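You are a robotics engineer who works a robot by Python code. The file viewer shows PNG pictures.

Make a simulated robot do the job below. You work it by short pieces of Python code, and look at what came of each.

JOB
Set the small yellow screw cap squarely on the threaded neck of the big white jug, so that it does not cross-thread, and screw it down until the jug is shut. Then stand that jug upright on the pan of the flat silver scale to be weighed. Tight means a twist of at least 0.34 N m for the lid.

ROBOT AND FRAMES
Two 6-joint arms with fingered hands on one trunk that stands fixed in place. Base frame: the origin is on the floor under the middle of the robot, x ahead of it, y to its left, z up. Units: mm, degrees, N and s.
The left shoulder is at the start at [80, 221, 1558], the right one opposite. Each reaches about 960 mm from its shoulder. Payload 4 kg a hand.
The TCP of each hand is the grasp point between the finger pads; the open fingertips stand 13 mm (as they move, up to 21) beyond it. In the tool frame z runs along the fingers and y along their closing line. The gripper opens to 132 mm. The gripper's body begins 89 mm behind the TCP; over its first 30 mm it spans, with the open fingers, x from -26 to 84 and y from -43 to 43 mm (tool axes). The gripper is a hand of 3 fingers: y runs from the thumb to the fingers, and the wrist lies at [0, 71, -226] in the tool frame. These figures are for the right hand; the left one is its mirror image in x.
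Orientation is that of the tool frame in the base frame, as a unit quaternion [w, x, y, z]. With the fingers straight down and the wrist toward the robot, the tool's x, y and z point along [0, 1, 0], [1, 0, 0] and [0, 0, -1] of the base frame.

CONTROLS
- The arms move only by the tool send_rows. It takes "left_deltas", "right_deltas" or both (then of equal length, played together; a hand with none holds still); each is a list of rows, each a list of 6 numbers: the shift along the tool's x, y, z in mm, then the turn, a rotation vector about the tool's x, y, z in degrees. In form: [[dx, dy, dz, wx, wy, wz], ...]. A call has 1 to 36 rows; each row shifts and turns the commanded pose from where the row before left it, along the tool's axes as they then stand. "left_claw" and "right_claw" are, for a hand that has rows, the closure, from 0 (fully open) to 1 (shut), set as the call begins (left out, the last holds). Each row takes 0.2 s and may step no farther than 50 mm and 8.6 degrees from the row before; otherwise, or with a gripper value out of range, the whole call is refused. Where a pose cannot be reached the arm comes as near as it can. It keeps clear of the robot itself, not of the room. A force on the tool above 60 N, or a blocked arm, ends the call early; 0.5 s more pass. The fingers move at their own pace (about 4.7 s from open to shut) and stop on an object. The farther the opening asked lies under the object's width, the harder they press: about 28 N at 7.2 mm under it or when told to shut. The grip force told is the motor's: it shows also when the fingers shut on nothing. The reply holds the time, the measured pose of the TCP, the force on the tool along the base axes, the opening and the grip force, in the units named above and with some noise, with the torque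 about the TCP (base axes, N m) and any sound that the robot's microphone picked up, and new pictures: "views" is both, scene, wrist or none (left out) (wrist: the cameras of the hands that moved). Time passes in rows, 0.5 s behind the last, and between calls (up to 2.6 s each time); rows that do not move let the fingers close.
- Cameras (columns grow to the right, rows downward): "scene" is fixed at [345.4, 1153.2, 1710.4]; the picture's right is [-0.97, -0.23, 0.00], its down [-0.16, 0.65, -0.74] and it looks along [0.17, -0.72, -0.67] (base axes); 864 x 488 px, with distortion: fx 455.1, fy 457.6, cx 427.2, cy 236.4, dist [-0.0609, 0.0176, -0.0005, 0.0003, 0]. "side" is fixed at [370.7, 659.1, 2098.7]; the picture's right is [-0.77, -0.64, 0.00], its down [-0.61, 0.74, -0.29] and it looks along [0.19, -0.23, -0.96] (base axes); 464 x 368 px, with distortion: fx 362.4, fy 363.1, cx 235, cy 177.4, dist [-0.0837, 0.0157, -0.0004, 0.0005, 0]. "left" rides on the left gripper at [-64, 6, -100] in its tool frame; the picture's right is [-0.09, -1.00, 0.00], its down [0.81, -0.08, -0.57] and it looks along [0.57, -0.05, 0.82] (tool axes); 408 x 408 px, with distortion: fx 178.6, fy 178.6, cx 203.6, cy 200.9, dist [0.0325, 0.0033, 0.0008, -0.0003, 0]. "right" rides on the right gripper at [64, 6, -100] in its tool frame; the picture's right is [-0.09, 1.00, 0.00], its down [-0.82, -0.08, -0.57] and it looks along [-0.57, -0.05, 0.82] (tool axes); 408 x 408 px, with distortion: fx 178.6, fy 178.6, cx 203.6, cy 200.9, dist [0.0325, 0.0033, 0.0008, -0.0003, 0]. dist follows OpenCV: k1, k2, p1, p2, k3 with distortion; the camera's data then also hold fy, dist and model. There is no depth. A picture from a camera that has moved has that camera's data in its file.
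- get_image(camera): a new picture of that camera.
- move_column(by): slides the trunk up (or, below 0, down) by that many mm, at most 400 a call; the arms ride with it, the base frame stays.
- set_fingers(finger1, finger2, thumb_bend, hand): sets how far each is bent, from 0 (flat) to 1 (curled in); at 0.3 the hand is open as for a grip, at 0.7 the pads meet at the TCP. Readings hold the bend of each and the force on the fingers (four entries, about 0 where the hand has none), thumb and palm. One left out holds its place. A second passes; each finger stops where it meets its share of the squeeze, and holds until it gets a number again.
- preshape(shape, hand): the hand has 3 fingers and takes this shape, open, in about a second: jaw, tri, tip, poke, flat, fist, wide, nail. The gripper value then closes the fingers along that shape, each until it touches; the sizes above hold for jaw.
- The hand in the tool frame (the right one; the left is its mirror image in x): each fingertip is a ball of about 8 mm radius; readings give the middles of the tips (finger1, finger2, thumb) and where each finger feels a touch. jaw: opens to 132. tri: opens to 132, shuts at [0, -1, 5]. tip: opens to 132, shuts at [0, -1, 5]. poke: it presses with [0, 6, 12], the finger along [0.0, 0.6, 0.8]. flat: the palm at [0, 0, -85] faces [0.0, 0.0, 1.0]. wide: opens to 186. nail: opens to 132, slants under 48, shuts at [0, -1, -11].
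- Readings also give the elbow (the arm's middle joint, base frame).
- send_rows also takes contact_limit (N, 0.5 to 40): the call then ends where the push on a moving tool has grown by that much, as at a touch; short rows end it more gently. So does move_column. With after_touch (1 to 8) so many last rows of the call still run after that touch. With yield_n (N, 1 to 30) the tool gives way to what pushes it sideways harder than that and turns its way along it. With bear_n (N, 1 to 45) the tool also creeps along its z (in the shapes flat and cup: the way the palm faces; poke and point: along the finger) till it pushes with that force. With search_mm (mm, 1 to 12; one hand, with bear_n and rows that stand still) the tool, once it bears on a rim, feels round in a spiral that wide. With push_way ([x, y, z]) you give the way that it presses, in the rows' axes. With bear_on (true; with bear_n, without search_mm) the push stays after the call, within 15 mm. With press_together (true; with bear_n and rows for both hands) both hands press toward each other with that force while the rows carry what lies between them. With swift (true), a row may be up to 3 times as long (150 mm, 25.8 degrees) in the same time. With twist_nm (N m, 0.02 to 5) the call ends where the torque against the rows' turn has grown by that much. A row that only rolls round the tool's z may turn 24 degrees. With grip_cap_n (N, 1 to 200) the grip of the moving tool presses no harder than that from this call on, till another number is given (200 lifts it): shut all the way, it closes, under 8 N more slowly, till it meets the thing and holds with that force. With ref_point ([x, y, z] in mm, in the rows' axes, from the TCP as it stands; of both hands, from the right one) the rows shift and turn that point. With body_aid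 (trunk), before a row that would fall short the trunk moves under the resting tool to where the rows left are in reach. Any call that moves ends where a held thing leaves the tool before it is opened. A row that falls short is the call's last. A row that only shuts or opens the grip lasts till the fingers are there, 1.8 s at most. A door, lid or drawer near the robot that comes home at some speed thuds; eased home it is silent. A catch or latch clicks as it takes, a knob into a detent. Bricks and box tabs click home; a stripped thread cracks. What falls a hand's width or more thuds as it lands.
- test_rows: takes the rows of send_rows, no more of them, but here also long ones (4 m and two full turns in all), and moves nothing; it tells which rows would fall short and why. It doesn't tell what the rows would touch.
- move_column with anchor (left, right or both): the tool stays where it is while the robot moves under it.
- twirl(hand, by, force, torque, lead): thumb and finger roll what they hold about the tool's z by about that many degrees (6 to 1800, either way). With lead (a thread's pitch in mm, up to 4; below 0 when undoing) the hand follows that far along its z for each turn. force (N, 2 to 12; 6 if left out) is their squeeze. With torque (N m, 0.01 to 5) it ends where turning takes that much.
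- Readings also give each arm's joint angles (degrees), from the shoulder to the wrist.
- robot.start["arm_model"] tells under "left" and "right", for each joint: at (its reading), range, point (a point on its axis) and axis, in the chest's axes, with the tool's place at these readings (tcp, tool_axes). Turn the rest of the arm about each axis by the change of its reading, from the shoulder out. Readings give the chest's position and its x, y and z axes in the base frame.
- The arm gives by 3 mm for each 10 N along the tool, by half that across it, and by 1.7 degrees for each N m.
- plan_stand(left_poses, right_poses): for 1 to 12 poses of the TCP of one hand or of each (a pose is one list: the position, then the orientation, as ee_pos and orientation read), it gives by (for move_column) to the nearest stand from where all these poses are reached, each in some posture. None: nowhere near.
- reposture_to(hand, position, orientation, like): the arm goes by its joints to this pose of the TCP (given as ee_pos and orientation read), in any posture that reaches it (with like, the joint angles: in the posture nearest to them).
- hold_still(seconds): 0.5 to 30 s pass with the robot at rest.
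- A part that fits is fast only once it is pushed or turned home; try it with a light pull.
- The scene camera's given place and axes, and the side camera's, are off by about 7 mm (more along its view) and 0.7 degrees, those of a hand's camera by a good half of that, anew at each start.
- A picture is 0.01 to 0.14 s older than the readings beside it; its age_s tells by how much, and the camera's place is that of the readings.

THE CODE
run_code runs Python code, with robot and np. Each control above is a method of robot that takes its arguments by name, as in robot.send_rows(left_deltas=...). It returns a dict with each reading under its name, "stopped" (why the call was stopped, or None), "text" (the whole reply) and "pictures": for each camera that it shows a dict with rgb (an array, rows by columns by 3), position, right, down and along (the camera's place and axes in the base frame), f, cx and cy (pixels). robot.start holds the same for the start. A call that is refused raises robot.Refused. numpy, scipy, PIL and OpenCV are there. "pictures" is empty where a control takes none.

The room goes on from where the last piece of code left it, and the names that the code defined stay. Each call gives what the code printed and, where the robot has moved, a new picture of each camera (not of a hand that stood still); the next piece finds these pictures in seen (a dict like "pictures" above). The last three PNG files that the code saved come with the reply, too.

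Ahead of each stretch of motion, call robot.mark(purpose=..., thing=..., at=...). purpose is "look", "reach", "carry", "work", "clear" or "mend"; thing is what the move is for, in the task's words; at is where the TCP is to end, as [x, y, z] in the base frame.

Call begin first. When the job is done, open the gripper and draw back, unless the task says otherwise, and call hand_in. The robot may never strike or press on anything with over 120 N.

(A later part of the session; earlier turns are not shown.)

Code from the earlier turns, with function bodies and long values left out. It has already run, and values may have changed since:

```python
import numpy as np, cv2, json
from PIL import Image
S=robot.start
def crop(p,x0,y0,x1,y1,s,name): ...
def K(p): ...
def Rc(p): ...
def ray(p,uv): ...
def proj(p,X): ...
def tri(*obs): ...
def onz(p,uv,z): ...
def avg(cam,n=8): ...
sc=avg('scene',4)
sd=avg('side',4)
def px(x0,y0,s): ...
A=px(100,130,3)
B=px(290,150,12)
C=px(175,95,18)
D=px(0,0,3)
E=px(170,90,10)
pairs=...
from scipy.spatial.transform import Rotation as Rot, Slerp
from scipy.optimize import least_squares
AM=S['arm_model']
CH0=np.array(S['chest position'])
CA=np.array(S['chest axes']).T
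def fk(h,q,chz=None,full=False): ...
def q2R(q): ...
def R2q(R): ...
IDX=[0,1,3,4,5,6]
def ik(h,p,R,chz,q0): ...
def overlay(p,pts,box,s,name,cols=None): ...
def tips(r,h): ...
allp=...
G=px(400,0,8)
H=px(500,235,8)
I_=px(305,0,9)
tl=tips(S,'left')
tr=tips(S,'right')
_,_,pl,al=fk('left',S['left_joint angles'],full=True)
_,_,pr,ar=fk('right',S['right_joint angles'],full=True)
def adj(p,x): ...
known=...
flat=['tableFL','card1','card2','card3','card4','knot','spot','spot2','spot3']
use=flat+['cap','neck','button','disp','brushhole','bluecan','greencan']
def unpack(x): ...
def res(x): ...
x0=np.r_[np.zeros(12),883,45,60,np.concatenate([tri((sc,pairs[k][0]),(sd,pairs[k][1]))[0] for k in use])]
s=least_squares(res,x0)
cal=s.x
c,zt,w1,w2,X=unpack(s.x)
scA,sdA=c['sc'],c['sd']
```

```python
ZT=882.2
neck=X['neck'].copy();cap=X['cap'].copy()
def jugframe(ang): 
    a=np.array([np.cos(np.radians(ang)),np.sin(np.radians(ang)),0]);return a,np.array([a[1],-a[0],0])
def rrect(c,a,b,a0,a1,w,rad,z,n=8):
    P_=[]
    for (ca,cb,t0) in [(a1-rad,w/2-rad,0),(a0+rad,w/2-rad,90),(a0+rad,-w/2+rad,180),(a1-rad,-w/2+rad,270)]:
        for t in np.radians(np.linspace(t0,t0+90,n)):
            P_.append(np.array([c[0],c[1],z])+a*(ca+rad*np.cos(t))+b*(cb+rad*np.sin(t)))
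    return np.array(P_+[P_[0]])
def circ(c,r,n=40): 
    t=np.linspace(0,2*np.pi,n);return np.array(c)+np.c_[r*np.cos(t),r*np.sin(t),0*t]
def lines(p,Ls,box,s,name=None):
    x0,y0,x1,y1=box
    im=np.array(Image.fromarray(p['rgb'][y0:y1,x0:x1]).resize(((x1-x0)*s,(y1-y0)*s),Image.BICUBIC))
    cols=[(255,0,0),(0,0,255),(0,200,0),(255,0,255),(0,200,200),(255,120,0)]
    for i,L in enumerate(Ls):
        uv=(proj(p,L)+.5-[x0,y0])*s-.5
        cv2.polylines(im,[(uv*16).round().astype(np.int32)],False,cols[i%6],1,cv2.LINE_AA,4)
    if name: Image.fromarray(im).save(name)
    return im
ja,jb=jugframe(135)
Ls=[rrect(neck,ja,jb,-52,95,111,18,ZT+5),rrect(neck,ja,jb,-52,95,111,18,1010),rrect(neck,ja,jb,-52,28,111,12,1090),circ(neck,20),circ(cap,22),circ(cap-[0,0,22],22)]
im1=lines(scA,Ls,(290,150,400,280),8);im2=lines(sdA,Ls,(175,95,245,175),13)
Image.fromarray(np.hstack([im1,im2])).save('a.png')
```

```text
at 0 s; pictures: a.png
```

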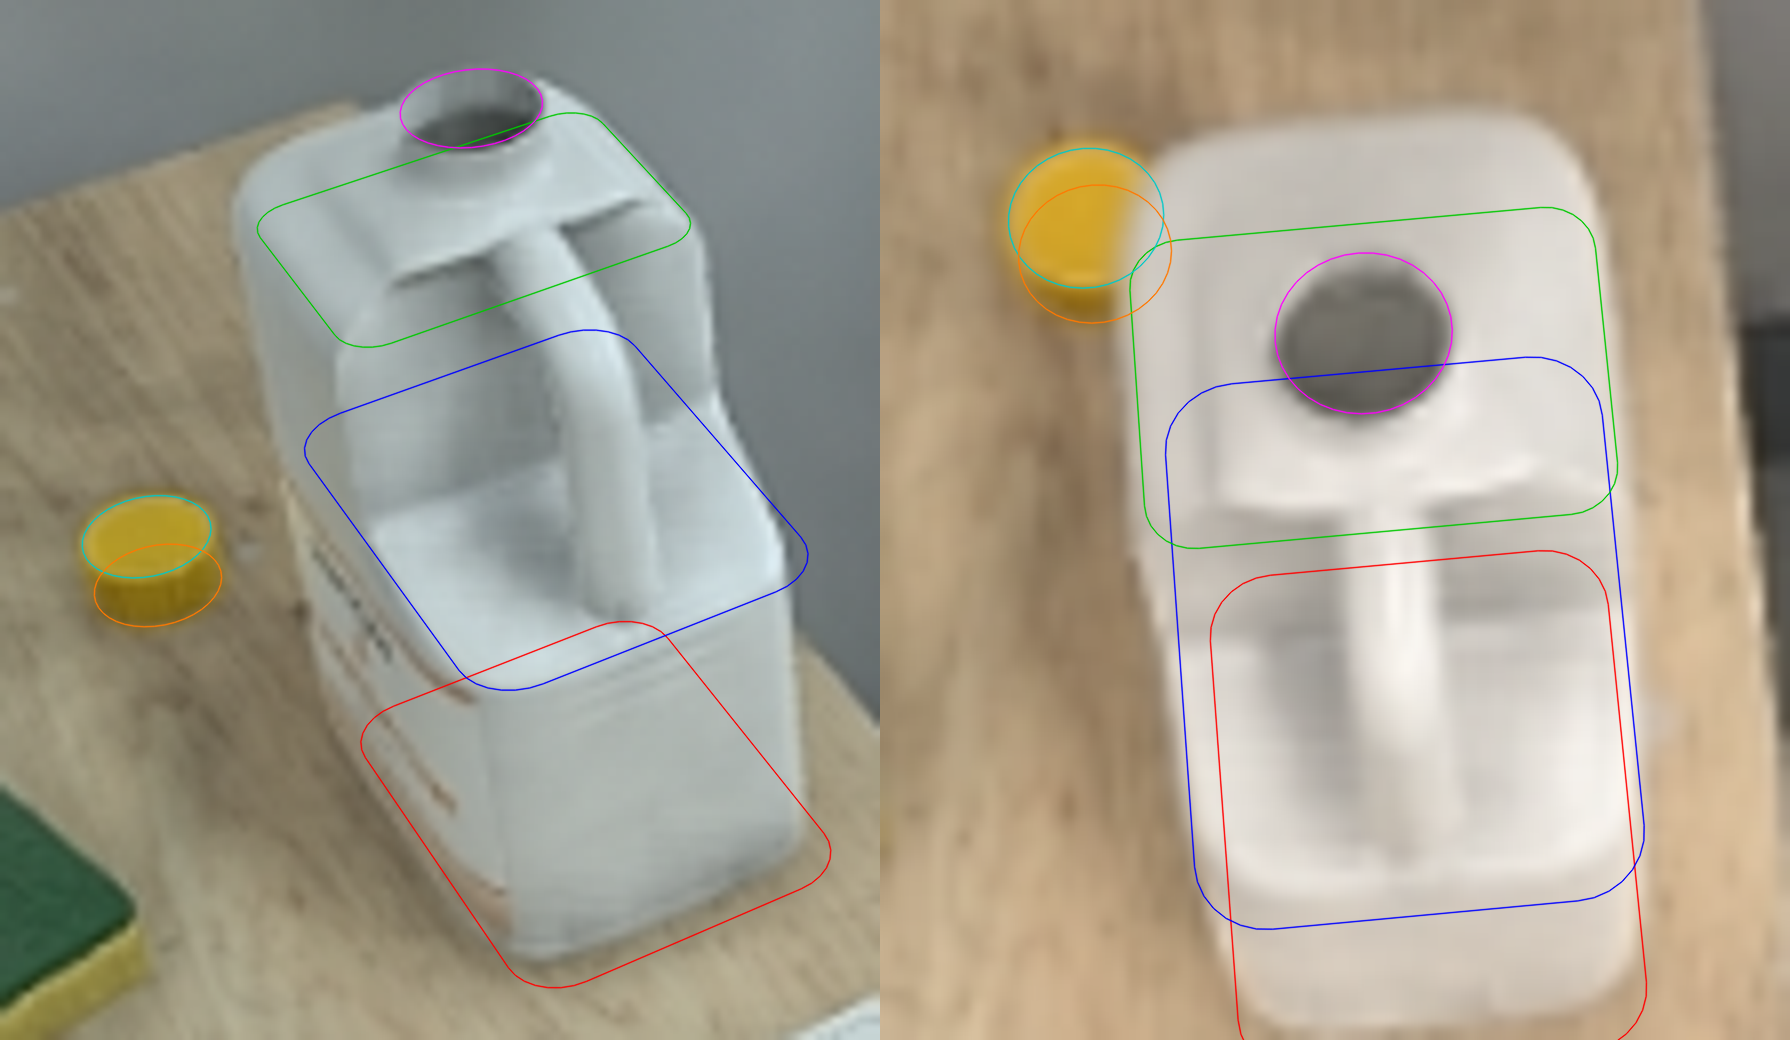

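```python
def sup(c,a,b,A_,B_,z,n=5,amax=None):
    t=np.linspace(0,2*np.pi,121);u=A_*np.sign(np.cos(t))*np.abs(np.cos(t))**(2/n);v=B_*np.sign(np.sin(t))*np.abs(np.sin(t))**(2/n)
    if amax is not None: u=np.minimum(u,amax)
    return np.array([c[0],c[1],z])+np.outer(u,a)+np.outer(v,b)
ja,jb=jugframe(134)
Ls=[sup(neck,ja,jb,83,57,ZT+6,6),sup(neck,ja,jb,83,57,1018,6),sup(neck,ja,jb,82,56,1085,6,26),circ(neck,20),circ(cap,23),circ(cap-[0,0,22],23),
 np.array([neck*[1,1,0]+ja*a+[0,0,z] for a,z in [(25,1100),(45,1098),(62,1085),(70,1060),(70,1020)]])]
im1=lines(scA,Ls,(290,150,400,280),8);im2=lines(sdA,Ls,(175,95,245,175),13)
Image.fromarray(np.hstack([im1,im2])).save('a.png')
cs=[tri((scA,a),(sdA,b)) for a,b in [(A(1046,655),D(697,791)),(A(1199,857),D(712,954)),(A(893,1044),D(501,971)),(A(766,810),D(495,808))]]
print(cs);SC=np.mean([c_[0] for c_ in cs],0);print(SC,[np.linalg.norm(cs[i][0]-cs[(i+1)%4][0]) for i in range(4)])
print('tube1',tri((scA,A(738,1030)),(sdA,D(366,1047))))
print('tube2 on z',onz(scA,A(1359,985),1100),onz(scA,A(1359,985),1120),onz(sdA,D(660,1082),885),onz(sdA,D(750,1103),890))
im1=lines(scA,[],(300,330,620,488),5,'b.png');im2=lines(sdA,[],(60,250,320,368),6,'c.png')
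```

```text
[(array([428.8, 603.8, 898.2]), [2.6, 2.6]), (array([308.5, 723.5, 891.9]), [1.7, 1.7]), (array([464.8, 876.6, 901.3]), [0.8, 0.8]), (array([582.7, 757.1, 896.7]), [0.5, 0.5])]
[446.2  740.25 897.02] [np.float64(169.82305497193252), np.float64(218.9923742964581), np.float64(167.93397512117676), np.float64(217.2287964336221)]
tube1 (array([ 495.1,  957.5, 1118.6]), [0.7, 0.7])
tube2 on z [ 244.61  873.47 1100.  ] [ 247.98  882.3  1120.  ] [267.59 855.93 885.  ] [183.94 812.08 890.  ]
at 0 s; pictures: a.png, b.png, c.png
```

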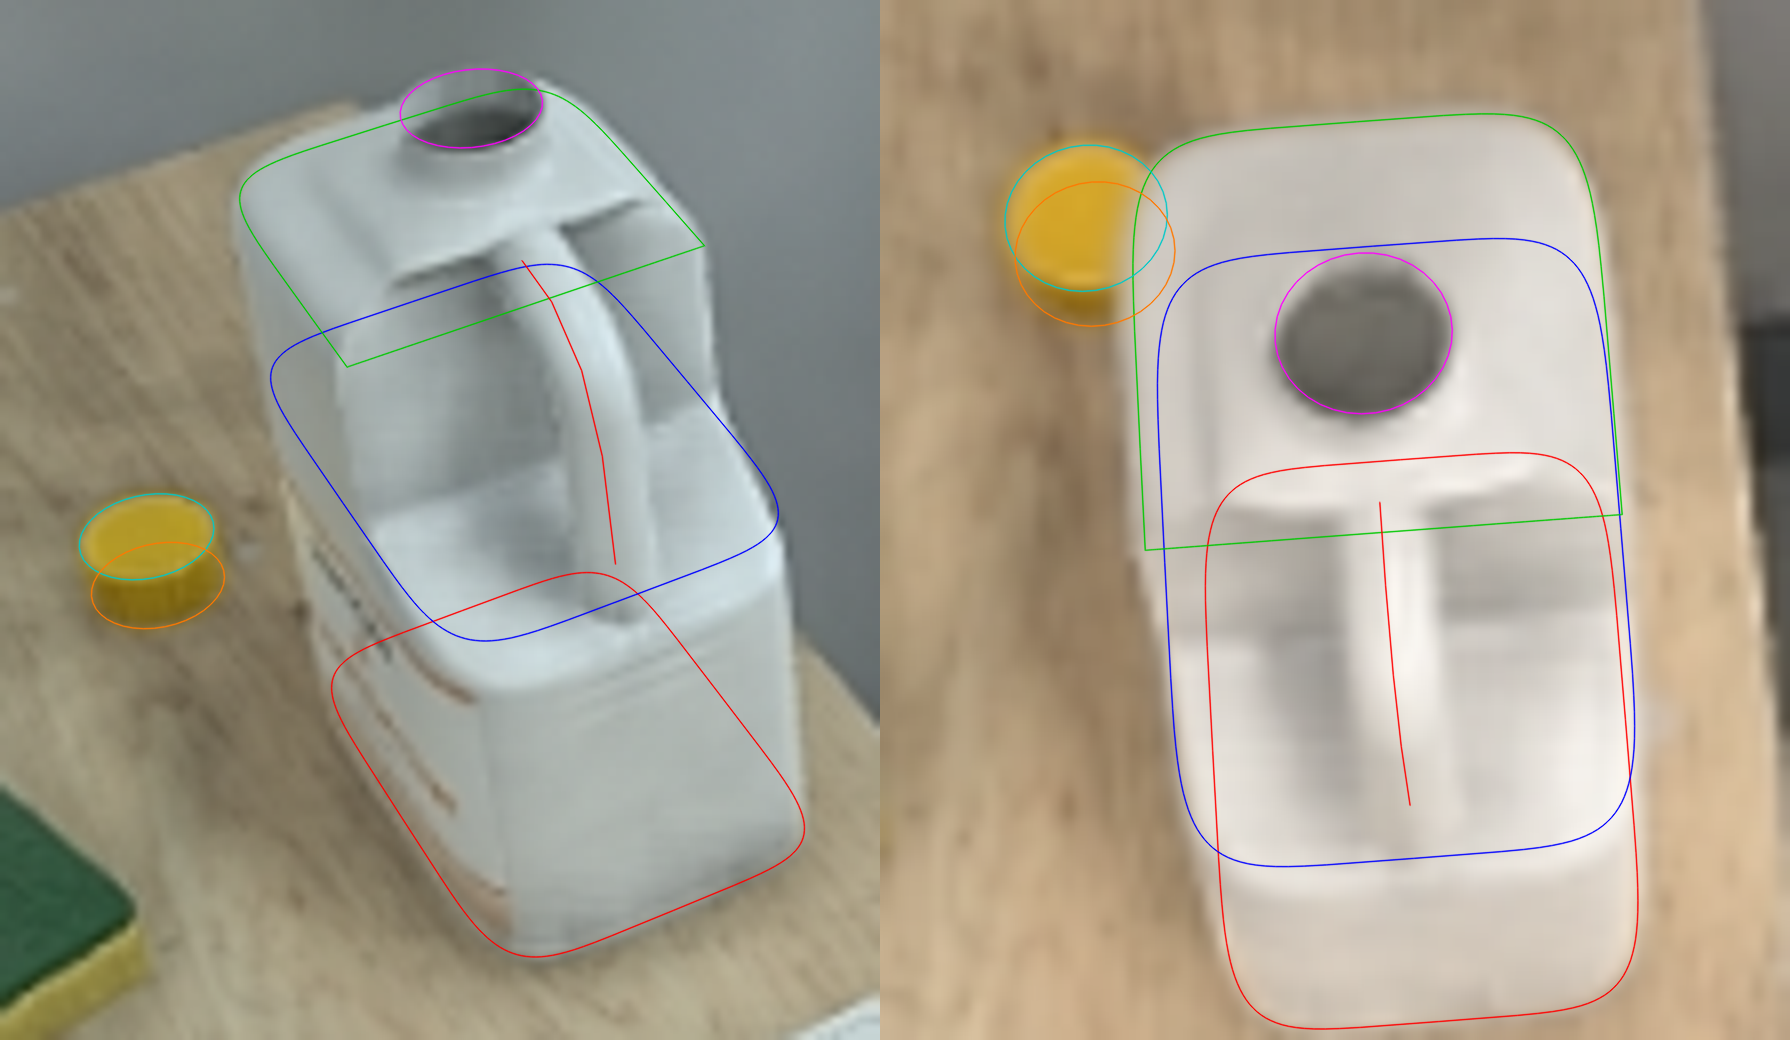

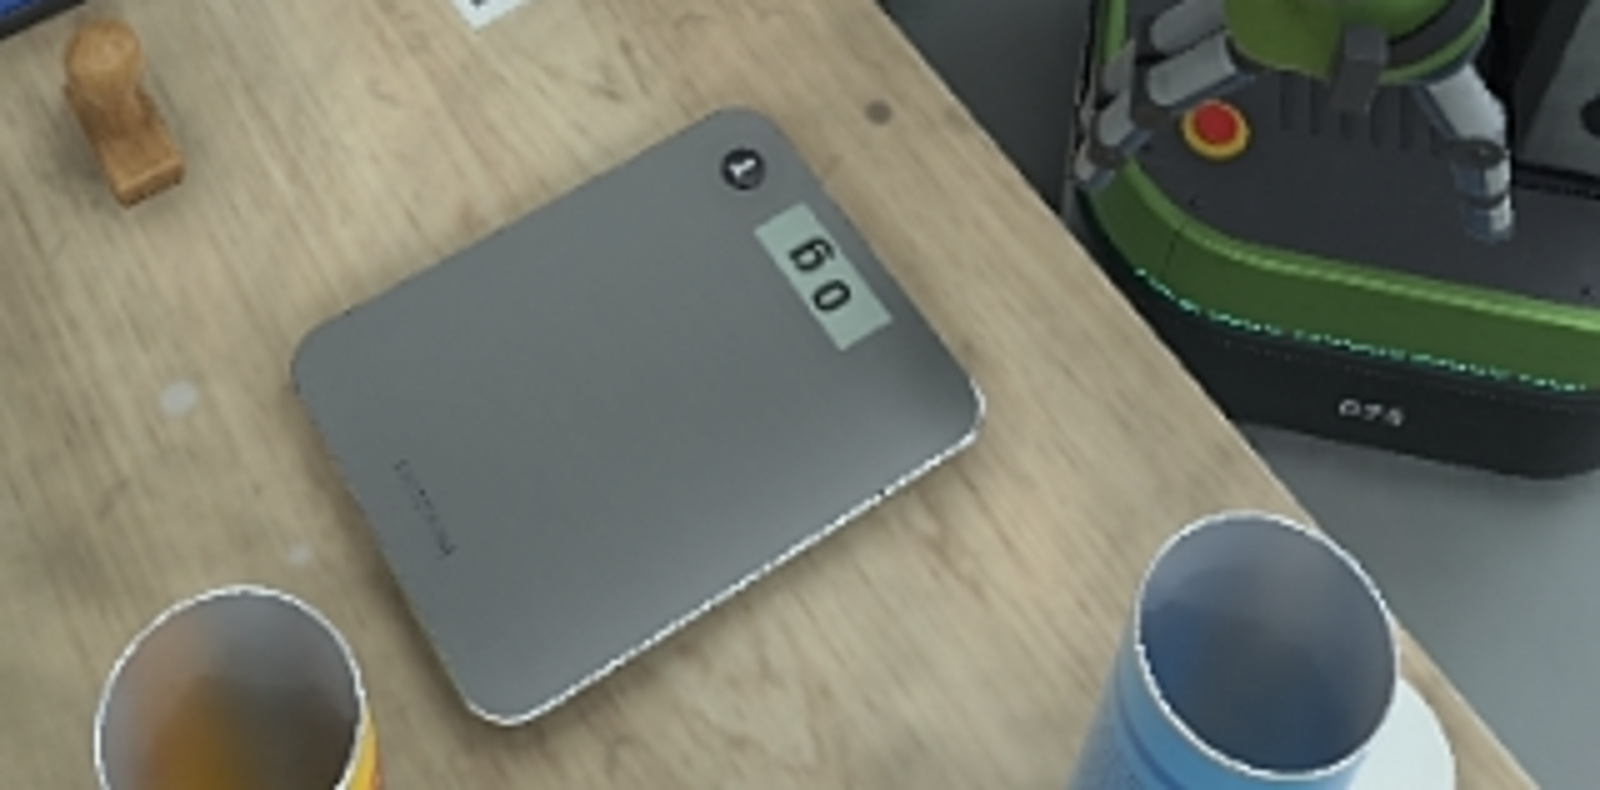

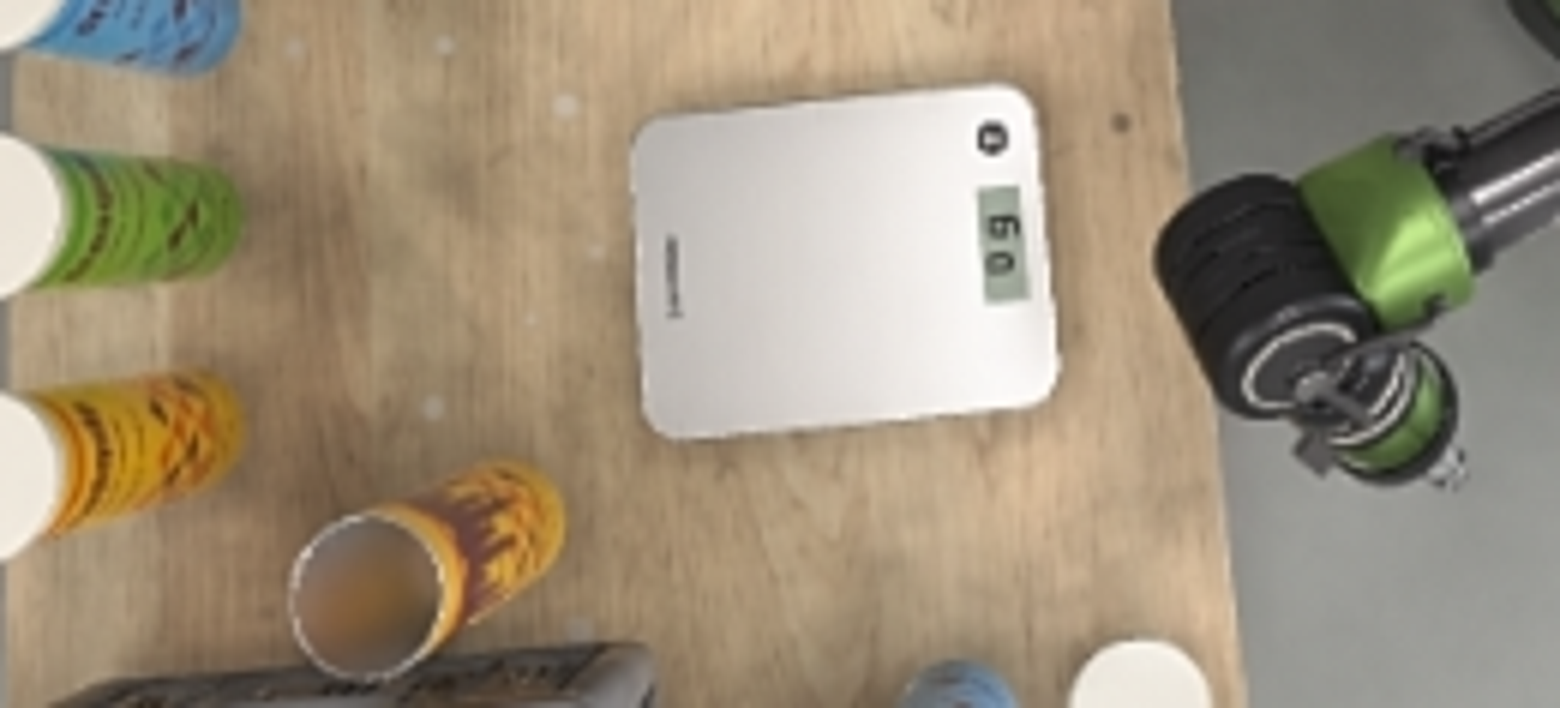

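```python
from scipy.spatial import cKDTree
def Rz(a): return Rot.from_euler('z',a,degrees=True).as_matrix()
def Rx(a): return Rot.from_euler('x',a,degrees=True).as_matrix()
def Ry(a): return Rot.from_euler('y',a,degrees=True).as_matrix()
RD=np.array([[0,1,0],[1,0,0],[0,0,-1.]]).T
def Rtool(az,th=0,al=0): return Rz(az)@RD@Ry(-th)@Rx(al)   # th>0: tool +x tilts down ; al>0: tool +y tilts down
def jugcloud(c,ang=134):
    a,b=jugframe(ang);L=[]
    for z in np.arange(ZT,1112,4):
        sh=0 if z<1078 else 34-np.sqrt(max(34**2-(z-1078)**2,0))
        L.append(sup(c,a,b,84-sh,59-sh,z,6,None if z<1008 else 24))
    for k in np.linspace(.1,1,8): L.append(sup(c,a,b,62*k,38*k,1112,6,24))
    for z in np.arange(1112,1139,4): L.append(circ([c[0],c[1],z],22))
    return np.vstack(L)
JT=cKDTree(jugcloud(neck))
def seg(a,b,r,n=8): return [(a+(b-a)*t,r) for t in np.linspace(0,1,n)]
def spheres(h,q,chz,op=70):
    T,R,p,ax=fk(h,q,chz,True);m=-1 if h=='left' else 1;W=lambda v:T+R@np.array(v,float)
    d=(p[5]-p[4])/np.linalg.norm(p[5]-p[4])
    G_={'upper':seg(p[1],p[3],55),'elbow':seg(p[3],p[4],52,4),'fore':seg(p[4],p[5],32,12)+seg(p[5]-70*d,p[5]-20*d,40,5),
        'wrist':seg(p[5]-ax[5]*20,p[5]+ax[5]*20,40,3),'link':seg(p[5],W([0,0,-141]),33),'palm':[(W([0,0,-118]),44)],'cam':[(W([m*66,6,-102]),20)]}
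    y=op/2+8;F_=[]
    for x,sg in [(12,1),(-12,1),(0,-1)]:
        k=W([x,sg*(35+(y-20)*.45),-45]);F_+=seg(W([x,sg*35,-88]),k,13,5)+seg(k,W([x,sg*y,10]),11,6)
    G_['fing']=F_
    return G_
def clear_jug(G_,tree=None):
    tree=tree or JT
    return {k:round(float(min(tree.query(c_)[0]-r for c_,r in v))) for k,v in G_.items()}
out=[]
for az in [150,160,170,180,190]:
  for th in [22,26,30,34]:
    for al in [0,4,8]:
        R=Rtool(az,th,al);p=np.r_[cap[:2],ZT+16]-R[:,2]*12
        w=p+R@[0,71,-226];dist=np.linalg.norm(w-[80,221,1158])
        if dist>719: continue
        for q0 in ([0,80,0,30,0,-50,165],[0,80,0,30,0,-50,-165],[0,80,0,30,160,50,0],[0,80,0,30,-160,50,0]):
            q,e=ik('left',p,R,1158,q0)
            if e<.5:
                cl=clear_jug(spheres('left',q,1158))
                print(az,th,al,round(dist),q.round(),{k:v for k,v in cl.items() if v<45})
```

```text
150 22 0 705 [  2.  70.   0.  36.   6. -61. 140.] {'fore': -23, 'wrist': -10, 'link': 9, 'palm': 43, 'fing': 26}
150 22 4 693 [  2.  65.   0.  44.   9. -62. 138.] {'fore': -33, 'wrist': -25, 'link': -8, 'palm': 34, 'fing': 23}
150 22 8 681 [  3.  62.   0.  50.  13. -62. 136.] {'fore': -38, 'wrist': -34, 'link': -24, 'palm': 26, 'fing': 19}
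150 26 0 698 [  1.  67.   0.  41.   2. -61. 140.] {'fore': -16, 'wrist': -11, 'link': 10, 'fing': 26}
150 26 4 685 [  1.  63.   0.  48.   6. -61. 138.] {'fore': -26, 'wrist': -28, 'link': -7, 'palm': 37, 'fing': 22}
150 26 8 674 [  2.  60.   0.  54.  10. -61. 135.] {'fore': -36, 'wrist': -35, 'link': -23, 'palm': 28, 'fing': 19}
150 30 0 691 [ -1.  64.   0.  45.  -1. -61. 140.] {'fore': -6, 'wrist': -10, 'link': 13, 'fing': 26}
150 30 4 679 [  0.  61.   0.  51.   3. -61. 137.] {'fore': -17, 'wrist': -27, 'link': -3, 'palm': 39, 'fing': 22}
150 30 8 667 [  1.  58.   0.  56.   7. -60. 135.] {'fore': -26, 'wrist': -36, 'link': -19, 'palm': 30, 'fing': 18}
150 34 0 685 [ -2.  62.   0.  48.  -5. -60. 139.] {'fore': 4, 'wrist': -7, 'link': 18, 'fing': 26}
150 34 4 673 [ -1.  58.   0.  54.  -1. -59. 137.] {'fore': -6, 'wrist': -23, 'link': 3, 'palm': 41, 'fing': 22}
150 34 8 661 [  0.  56.   0.  59.   3. -58. 134.] {'fore': -14, 'wrist': -37, 'link': -10, 'palm': 32, 'cam': 43, 'fing': 18}
160 22 0 714 [  0.  74.   0.  28.  -3. -57. 152.] {'fore': -8, 'wrist': 7, 'link': 25, 'fing': 28}
160 22 4 699 [  1.  67.   0.  40.  -0. -59. 150.] {'fore': -18, 'wrist': -10, 'link': 9, 'palm': 43, 'fing': 24}
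160 22 8 686 [  1.  63.   0.  48.   3. -59. 148.] {'fore': -26, 'wrist': -27, 'link': -7, 'palm': 35, 'fing': 20}
160 26 0 709 [ -1.  71.   0.  32.  -7. -57. 153.] {'fore': 1, 'wrist': 10, 'link': 30, 'fing': 29}
160 26 4 695 [ -0.  65.   0.  43.  -4. -59. 150.] {'fore': -7, 'wrist': -7, 'link': 14, 'fing': 25}
160 26 8 681 [  0.  61.   0.  50.  -1. -58. 148.] {'fore': -15, 'wrist': -24, 'link': -1, 'palm': 38, 'fing': 21}
160 30 0 705 [ -2.  69.   0.  36. -12. -57. 153.] {'fore': 12, 'wrist': 14, 'link': 35, 'fing': 30}
160 30 4 691 [ -2.  64.   0.  45.  -8. -58. 150.] {'fore': 4, 'wrist': -2, 'link': 21, 'fing': 26}
160 30 8 677 [ -1.  60.   0.  52.  -5. -57. 148.] {'fore': -5, 'wrist': -18, 'link': 7, 'palm': 42, 'cam': 44, 'fing': 22}
160 34 0 702 [ -3.  67.   0.  38. -16. -57. 153.] {'fore': 23, 'wrist': 20, 'link': 43, 'fing': 31}
160 34 4 687 [ -3.  62.   0.  47. -12. -57. 150.] {'fore': 15, 'wrist': 4, 'link': 29, 'fing': 26}
160 34 8 674 [ -2.  58.   0.  54.  -9. -56. 147.] {'fore': 7, 'wrist': -10, 'link': 16, 'cam': 44, 'fing': 22}
170 22 4 710 [ -1.  71.   0.  31. -11. -56. 164.] {'fore': -1, 'wrist': 9, 'link': 29, 'fing': 28}
170 22 8 695 [ -0.  66.   0.  43.  -8. -57. 162.] {'fore': -8, 'wrist': -7, 'link': 14, 'palm': 43, 'cam': 42, 'fing': 24}
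170 26 4 708 [ -2.  70.   0.  33. -15. -56. 164.] {'fore': 10, 'wrist': 16, 'link': 36, 'fing': 30}
170 26 8 693 [ -2.  64.   0.  44. -13. -56. 162.] {'fore': 4, 'wrist': 0, 'link': 22, 'cam': 43, 'fing': 26}
170 30 4 707 [ -3.  69.   0.  34. -19. -55. 165.] {'fore': 22, 'wrist': 23, 'fing': 30}
170 30 4 707 [ -3.  69.   0.  34. 161.  55. -15.] {'fore': 22, 'wrist': 23, 'fing': 30}
170 30 8 692 [ -3.  64.   0.  44. -17. -56. 162.] {'fore': 16, 'wrist': 9, 'link': 32, 'cam': 44, 'fing': 27}
170 30 8 692 [ -3.  64.   0.  44. 163.  56. -18.] {'fore': 16, 'wrist': 9, 'link': 32, 'cam': 44, 'fing': 27}
170 34 4 706 [ -4.  68.   0.  35. -24. -54. 165.] {'fore': 34, 'wrist': 32, 'fing': 30}
170 34 4 706 [ -4.  68.   0.  35. 156.  54. -15.] {'fore': 34, 'wrist': 32, 'fing': 30}
170 34 8 691 [ -4.  63.   0.  45. -21. -55. 162.] {'fore': 29, 'wrist': 18, 'link': 43, 'fing': 29}
170 34 8 691 [ -4.  63.   0.  45. 159.  55. -18.] {'fore': 29, 'wrist': 18, 'link': 42, 'fing': 29}
180 22 8 709 [ -2.  70.   0.  33. 160.  55.  -4.] {'fore': 9, 'wrist': 16, 'link': 36, 'cam': 39, 'fing': 30}
180 26 8 710 [ -3.  70.   0.  32. 156.  54.  -3.] {'fore': 21, 'wrist': 26, 'cam': 42, 'fing': 30}
180 30 8 711 [ -4.  70.   0.  30. 151.  53.  -2.] {'fore': 34, 'wrist': 36, 'fing': 30}
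180 34 8 713 [ -5.  71.   0.  28. 146.  52.  -1.] {'fing': 30}
at 0 s; pictures: none, as the robot has not moved
```

```python
from scipy.interpolate import CubicSpline, PchipInterpolator
def pose(r,h): return np.array(r[h+'_ee_pos'],float),q2R(r[h+'_orientation'])
def rows_from(p0,R0,poses):
    rows=[]
    for p,R in poses:
        rows.append([float(v) for v in np.r_[R0.T@(p-p0),np.degrees(Rot.from_matrix(R0.T@R).as_rotvec())]]);p0,R0=p,R
    return rows
def rowmax(rows): 
    a=np.array(rows);return np.linalg.norm(a[:,:3],axis=1).max().round(1),np.linalg.norm(a[:,3:],axis=1).max().round(1)
def ease(n,k=3):
    w=np.minimum(np.minimum(np.arange(1,n+1),np.arange(n,0,-1))/(k+1),1);return np.cumsum(w)/w.sum()
RG=Rtool(167,31,2.5);pG=np.r_[cap[:2],ZT+16]-RG[:,2]*12
qG,e=ik('left',pG,RG,1158,[0,80,0,30,0,-50,165]);print(qG,e,clear_jug(spheres('left',qG,1158)))
p1=pG+[-3,-12,455]
q1,e=ik('left',p1,RG,1557.5,qG);print(q1,e)
q0=np.array(S['left_joint angles'])
for s_ in np.linspace(0,1,13):
    q=q0+(q1-q0)*s_;T,R=fk('left',q);G_=spheres('left',q,1557.5,132)
    print(T.round(),R[:,2],min(clear_jug(G_).values()),round(min(c_[2]-r for v in G_.values() for c_,r in v)))
for th,al in [(31,2.5),(15,0),(0,0)]:
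  for chz in [1380,1430,1480,1530,1580]:
    q=qG.copy();ok=[]
    for az in range(185,-60,-5):
        R=Rtool(az,th,al);p=np.r_[neck[:2],1135]-R[:,2]*12
        q,e=ik('left',p,R,chz,q)
        if e<.3: ok.append(az)
        elif ok: break
    print(th,chz,ok[0],ok[-1])
```

```text
[ -3.12  68.87   0.    34.27 -18.28 -55.39 161.57] 2.113241972829178e-12 {'upper': 190, 'elbow': 105, 'fore': 22, 'wrist': 23, 'link': 45, 'palm': 61, 'cam': 55, 'fing': 30}
[ -4.11  71.65   0.    37.87 -17.9  -61.75 160.31] 2.1397715492352528e-13
[212. 624. 941.] [ 0. -0. -1.] 405 920
[283. 681. 963.] [ 0.07  0.26 -0.96] 374 935
[360. 723. 997.] [ 0.14  0.49 -0.86] 345 958
[ 436.  748. 1041.] [ 0.19  0.67 -0.72] 304 988
[ 510.  754. 1089.] [ 0.21  0.8  -0.56] 267 1023
[ 577.  743. 1139.] [ 0.19  0.89 -0.42] 238 1062
[ 638.  716. 1185.] [ 0.15  0.93 -0.33] 212 1102
[ 691.  674. 1226.] [ 0.09  0.95 -0.3 ] 194 1142
[ 739.  618. 1259.] [ 0.03  0.94 -0.34] 176 1181
[ 783.  549. 1287.] [ 0.01  0.9  -0.44] 181 1220
[ 822.  466. 1310.] [ 0.02  0.82 -0.57] 210 1259
[ 857.  371. 1335.] [ 0.07  0.68 -0.73] 198 1301
[ 885.  264. 1363.] [ 0.16  0.49 -0.86] 217 1335
31 1380 185 85
31 1430 185 80
31 1480 185 75
31 1530 180 65
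31 1580 180 55
15 1380 185 100
15 1430 185 90
15 1480 180 85
15 1530 180 75
15 1580 180 60
0 1380 180 110
0 1430 180 100
0 1480 180 90
0 1530 180 75
0 1580 180 70
at 0 s; pictures: none, as the robot has not moved
```

```python
def ikpos(h,p,q,chz):
    q=q.copy()
    def f(x):
        q[[0,1,3]]=x;return fk(h,q,chz)[0]-p
    s=least_squares(f,q[[0,1,3]]);q[[0,1,3]]=s.x;return q,np.linalg.norm(s.fun)
def resample(poses,n=None,dp=42,da=7.6,k=2):
    Pp=np.array([p for p,R in poses]);Rs=Rot.from_matrix([R for p,R in poses])
    d=np.maximum(np.linalg.norm(np.diff(Pp,axis=0),axis=1)/dp,np.degrees((Rs[:-1].inv()*Rs[1:]).magnitude())/da)+1e-9
    c=np.r_[0,np.cumsum(d)]
    if n is None: n=int(np.ceil(c[-1]))+k
    t=np.clip(ease(n,k)*c[-1],0,c[-1]);sl=Slerp(c,Rs)
    return [(np.array([np.interp(u,c,Pp[:,i]) for i in range(3)]),sl(u).as_matrix()) for u in t]
def check(h,poses,q,chz,op=70,step=3,tree=None):
    q=np.array(q,float);Q=[]
    for i,(p,R) in enumerate(poses):
        qn,e=ik(h,p,R,chz,q);G_=spheres(h,qn,chz,op);cl=clear_jug(G_,tree);al_=[(c_,r) for v in G_.values() for c_,r in v]
        tab=min(np.hypot(max((927-c_[0]-c_[1])/1.414,0),max(c_[2]-ZT,0))-r for c_,r in al_);wall=min((c_[1]-c_[0]+1050)/1.414-r for c_,r in al_)
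        if i%step==0 or i==len(poses)-1 or e>.5: print(i,p.round(),qn.round(),'dq',round(np.abs(qn-q).max()),'e',round(e,1),'jug',min(cl,key=cl.get),min(cl.values()),'tab',round(tab),'wall',round(wall))
        q=qn;Q.append(q)
    return Q
DROP=370
p1=pG+[-3,-12,55+DROP];q1,e=ik('left',p1,RG,1557.5,qG)
p0,R0=pose(S,'left');dense=[]
for s_ in np.linspace(0,1,61):
    p=p0+(p1-p0)*s_+np.array([0,70,25])*np.sin(np.pi*s_)
    q=q0+(q1-q0)*s_;q[5]-=14*np.sin(np.pi*s_)
    q,e=ikpos('left',p,q,1557.5);dense.append((p,fk('left',q)[1]))
dense[0]=(p0,R0);dense[-1]=(p1,RG)
path1=resample(dense);rows1=rows_from(p0,R0,path1);print(len(rows1),rowmax(rows1))
check('left',path1,q0,1557.5,120)
print(robot.test_rows(left_deltas=rows1)['text'])
```

```text
33 (np.float64(33.4), np.float64(7.6))
0 [221. 623. 946.] [  62.   10.    0.   83.  -37. -108.  -68.] dq 2 e 0.0 jug wrist 396 tab 44 wall 787
3 [278. 610. 986.] [  53.    3.    0.   98.  -35. -107.  -48.] dq 8 e 0.0 jug wrist 351 tab 91 wall 787
6 [ 355.  591. 1039.] [  41.   -1.    0.  106.  -33. -106.  -21.] dq 9 e 0.0 jug cam 286 tab 113 wall 759
9 [ 435.  566. 1092.] [  29.    1.    0.  109.  -31. -104.    6.] dq 9 e 0.0 jug cam 211 tab 146 wall 681
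12 [ 513.  533. 1141.] [  19.    6.    0.  107.  -29. -100.   33.] dq 9 e 0.0 jug cam 153 tab 183 wall 607
15 [ 586.  494. 1183.] [ 11.  14.   0. 102. -27. -95.  58.] dq 8 e 0.0 jug cam 106 tab 222 wall 535
18 [ 654.  450. 1221.] [  5.  23.   0.  95. -25. -88.  82.] dq 8 e 0.0 jug fing 60 tab 267 wall 467
21 [ 720.  402. 1254.] [  1.  33.   0.  86. -23. -81. 104.] dq 7 e 0.0 jug fing 73 tab 316 wall 405
24 [ 784.  350. 1286.] [ -2.  43.   0.  76. -21. -73. 126.] dq 7 e 0.0 jug fing 145 tab 367 wall 342
27 [ 850.  294. 1317.] [ -4.  55.   0.  61. -19. -64. 149.] dq 8 e 0.0 jug fing 160 tab 407 wall 273
30 [ 875.  272. 1329.] [ -4.  74.   0.  28. -19. -61. 158.] dq 6 e 0.0 jug fing 189 tab 421 wall 234
32 [ 885.  264. 1333.] [ -4.  69.   0.  37. -18. -59. 161.] dq 3 e 0.0 jug fing 192 tab 423 wall 231
every row is in reach
left fingertips at the last pose, as now bent (base frame): [[814.0, 294.0, 1334.0], [810.0, 274.0, 1322.0], [956.0, 247.0, 1335.0]]
at 0 s; pictures: scene, side
```

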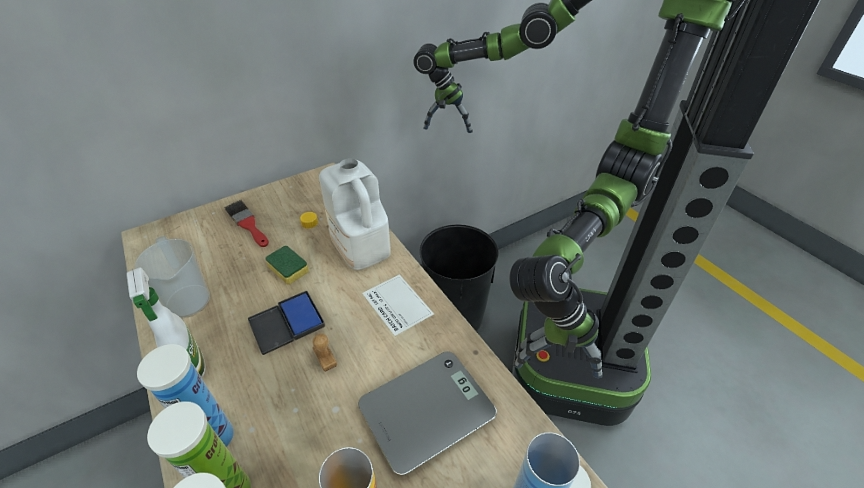

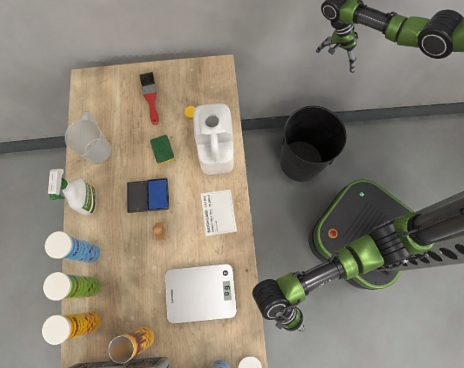

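```python
def angs(R):
    a=Rot.from_matrix(RD.T@R).as_euler('ZYX',degrees=True);return np.array([-a[0],-a[1],a[2]])
ss=np.linspace(0,1,61);AN=np.array([angs(R) for p,R in dense]);AN[:,0]=np.degrees(np.unwrap(np.radians(AN[:,0])))
lin=AN[0]+np.outer(ss,AN[-1]-AN[0]);Bs=np.array([np.sin(np.pi*ss*k) for k in (1,2,3)]).T
co=np.linalg.lstsq(Bs[:50],(AN-lin)[:50],rcond=None)[0];AN2=lin+Bs@co
dense2=[(p+[0,0,12*np.sin(np.pi*s_)],Rtool(*a)) for (p,R),a,s_ in zip(dense,AN2,ss)]
path1=resample(dense2,da=8);rows1=rows_from(p0,R0,path1);print(len(rows1),rowmax(rows1))
Q=check('left',path1,q0,1557.5,120)
t=robot.test_rows(left_deltas=rows1)['text'];print(t)
def show(r,hs=('left',)):
    print('t',r.get('t'),'stopped',r['stopped'],'chest',r.get('chest position'))
    for h in hs:
        print(h,r[h+'_ee_pos'],angs(q2R(r[h+'_orientation'])),'F',r[h+'_ft_force'],'M',r[h+'_moment'],'open',r[h+'_opening'],'grip',r[h+'_finger_force'],r[h+'_finger forces'],'q',r[h+'_joint angles'],'tips',r[h+'_fingertips'])
    for l in r['text'].split('\n'):
        if l.split(':')[0] not in S: print('  >',l)
if t.startswith('every row') and np.abs(np.array(Q)[:,5]).max()<113:
    robot.mark(purpose='reach',thing='small yellow screw cap',at=[float(v) for v in pG])
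    r=robot.send_rows(left_deltas=rows1,left_claw=0.42);show(r,('left','right'));r1=r
```

```text
29 (np.float64(41.2), np.float64(7.9))
0 [222. 622. 947.] [  62.   10.    0.   83.  -36. -109.  -67.] dq 2 e 0.0 jug wrist 398 tab 46 wall 787
3 [282. 609. 993.] [  54.    3.    0.   99.  -32. -110.  -47.] dq 8 e 0.0 jug wrist 361 tab 101 wall 787
6 [ 364.  589. 1053.] [  39.   -0.    0.  108.  -33. -108.  -19.] dq 10 e 0.0 jug cam 278 tab 124 wall 749
9 [ 455.  558. 1116.] [  26.    3.    0.  110.  -32. -105.   10.] dq 9 e 0.0 jug cam 204 tab 167 wall 661
12 [ 527.  526. 1161.] [  17.    8.    0.  107.  -29. -100.   36.] dq 9 e 0.0 jug cam 146 tab 202 wall 592
15 [ 592.  490. 1198.] [ 10.  15.   0. 102. -28. -94.  62.] dq 8 e 0.0 jug cam 113 tab 238 wall 525
18 [ 661.  445. 1234.] [  5.  25.   0.  95. -24. -88.  86.] dq 8 e 0.0 jug fing 66 tab 283 wall 461
21 [ 746.  381. 1275.] [  1.  38.   0.  83. -19. -82. 109.] dq 8 e 0.0 jug fing 102 tab 341 wall 384
24 [ 826.  314. 1309.] [ -2.  56.   0.  60. -15. -74. 134.] dq 9 e 0.0 jug fing 165 tab 392 wall 292
27 [ 879.  269. 1331.] [ -4.  68.   0.  40. -17. -61. 158.] dq 6 e 0.0 jug fing 188 tab 423 wall 237
28 [ 885.  264. 1333.] [ -4.  69.   0.  37. -18. -59. 161.] dq 3 e 0.0 jug fing 192 tab 423 wall 231
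every row is in reach
left fingertips at the last pose, as now bent (base frame): [[815.0, 294.0, 1335.0], [810.0, 274.0, 1322.0], [956.0, 247.0, 1335.0]]
t 7.2 stopped None chest [5.9, 0.6, 1559.0]
left [882.8, 263.5, 1336.1] [166.89  31.18   2.59] F [0.3, 0.5, 1.0] M [0.0, -0.01, -0.01] open 77.0 grip 0.1 [0.0, 0.0, 0.1, 0.0, 0.0, 0.0] q [-4.2, 67.0, 0.0, 43.3, -17.9, -62.3, 160.0] tips [[-12.3, 45.4, 5.4], [12.2, 46.5, 4.5], [-0.1, -47.0, 4.7]]
right [600.1, -221.0, 942.4] [0.   0.08 0.08] F [-1.2, 0.2, -0.7] M [-0.01, -0.06, 0.01] open 131.7 grip 0.2 [0.0, 0.0, 0.0, 0.0, 0.0, 0.0] q [0.0, 38.7, 0.0, 37.5, 0.0, -116.1, 0.0] tips [[12.2, 73.7, 4.1], [-11.6, 74.1, 4.8], [0.0, -75.8, 4.0]]
  > left joints allow a turn about the tool's z of: [40.0, -10.0]
at 7 s; pictures: scene, left, side
```

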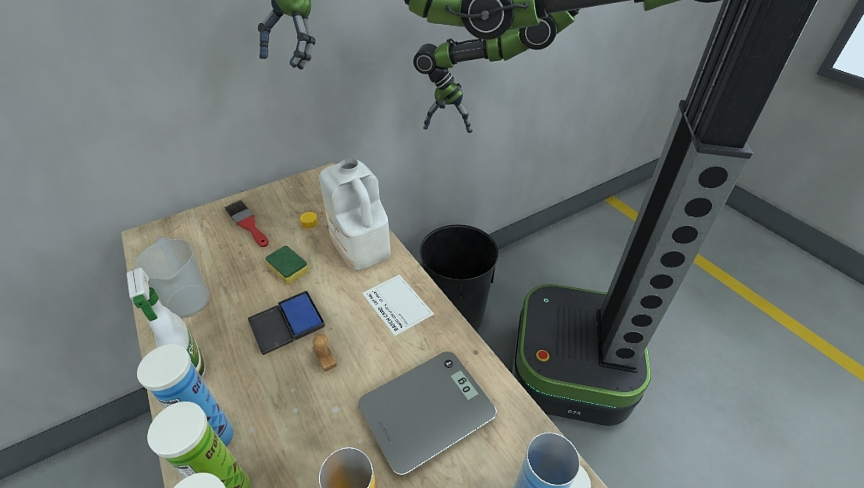

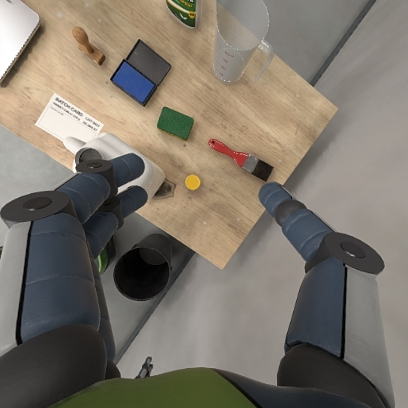

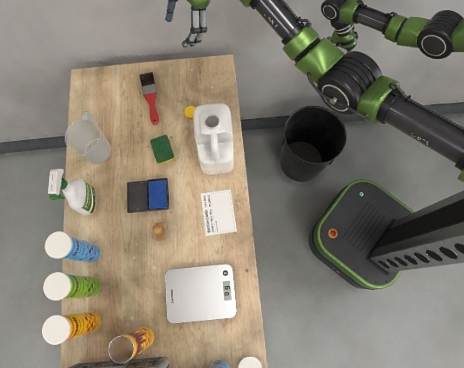

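```python
L1=avg('left',6);sc1=avg('scene',3);sd1=avg('side',3)
crop(L1,50,110,230,240,8,'a.png');crop(L1,0,0,408,300,4,'b.png')
def wcal(p,n): return adj(p,cal[:6] if n=='sc' else cal[6:12])
im1=overlay(wcal(sc1,'sc'),tips(r1,'left'),(245,0,325,80),10,None);im2=overlay(wcal(sd1,'sd'),tips(r1,'left'),(150,0,230,80),10,None)
Image.fromarray(np.hstack([im1,im2])).save('c.png')
print(L1['position'],proj(L1,[cap,neck]))
```

```text
[ 875.3  268.9 1454.6] [[192.3  182.36]
 [ 87.74 162.65]]
at 7 s; pictures: a.png, b.png, c.png
```

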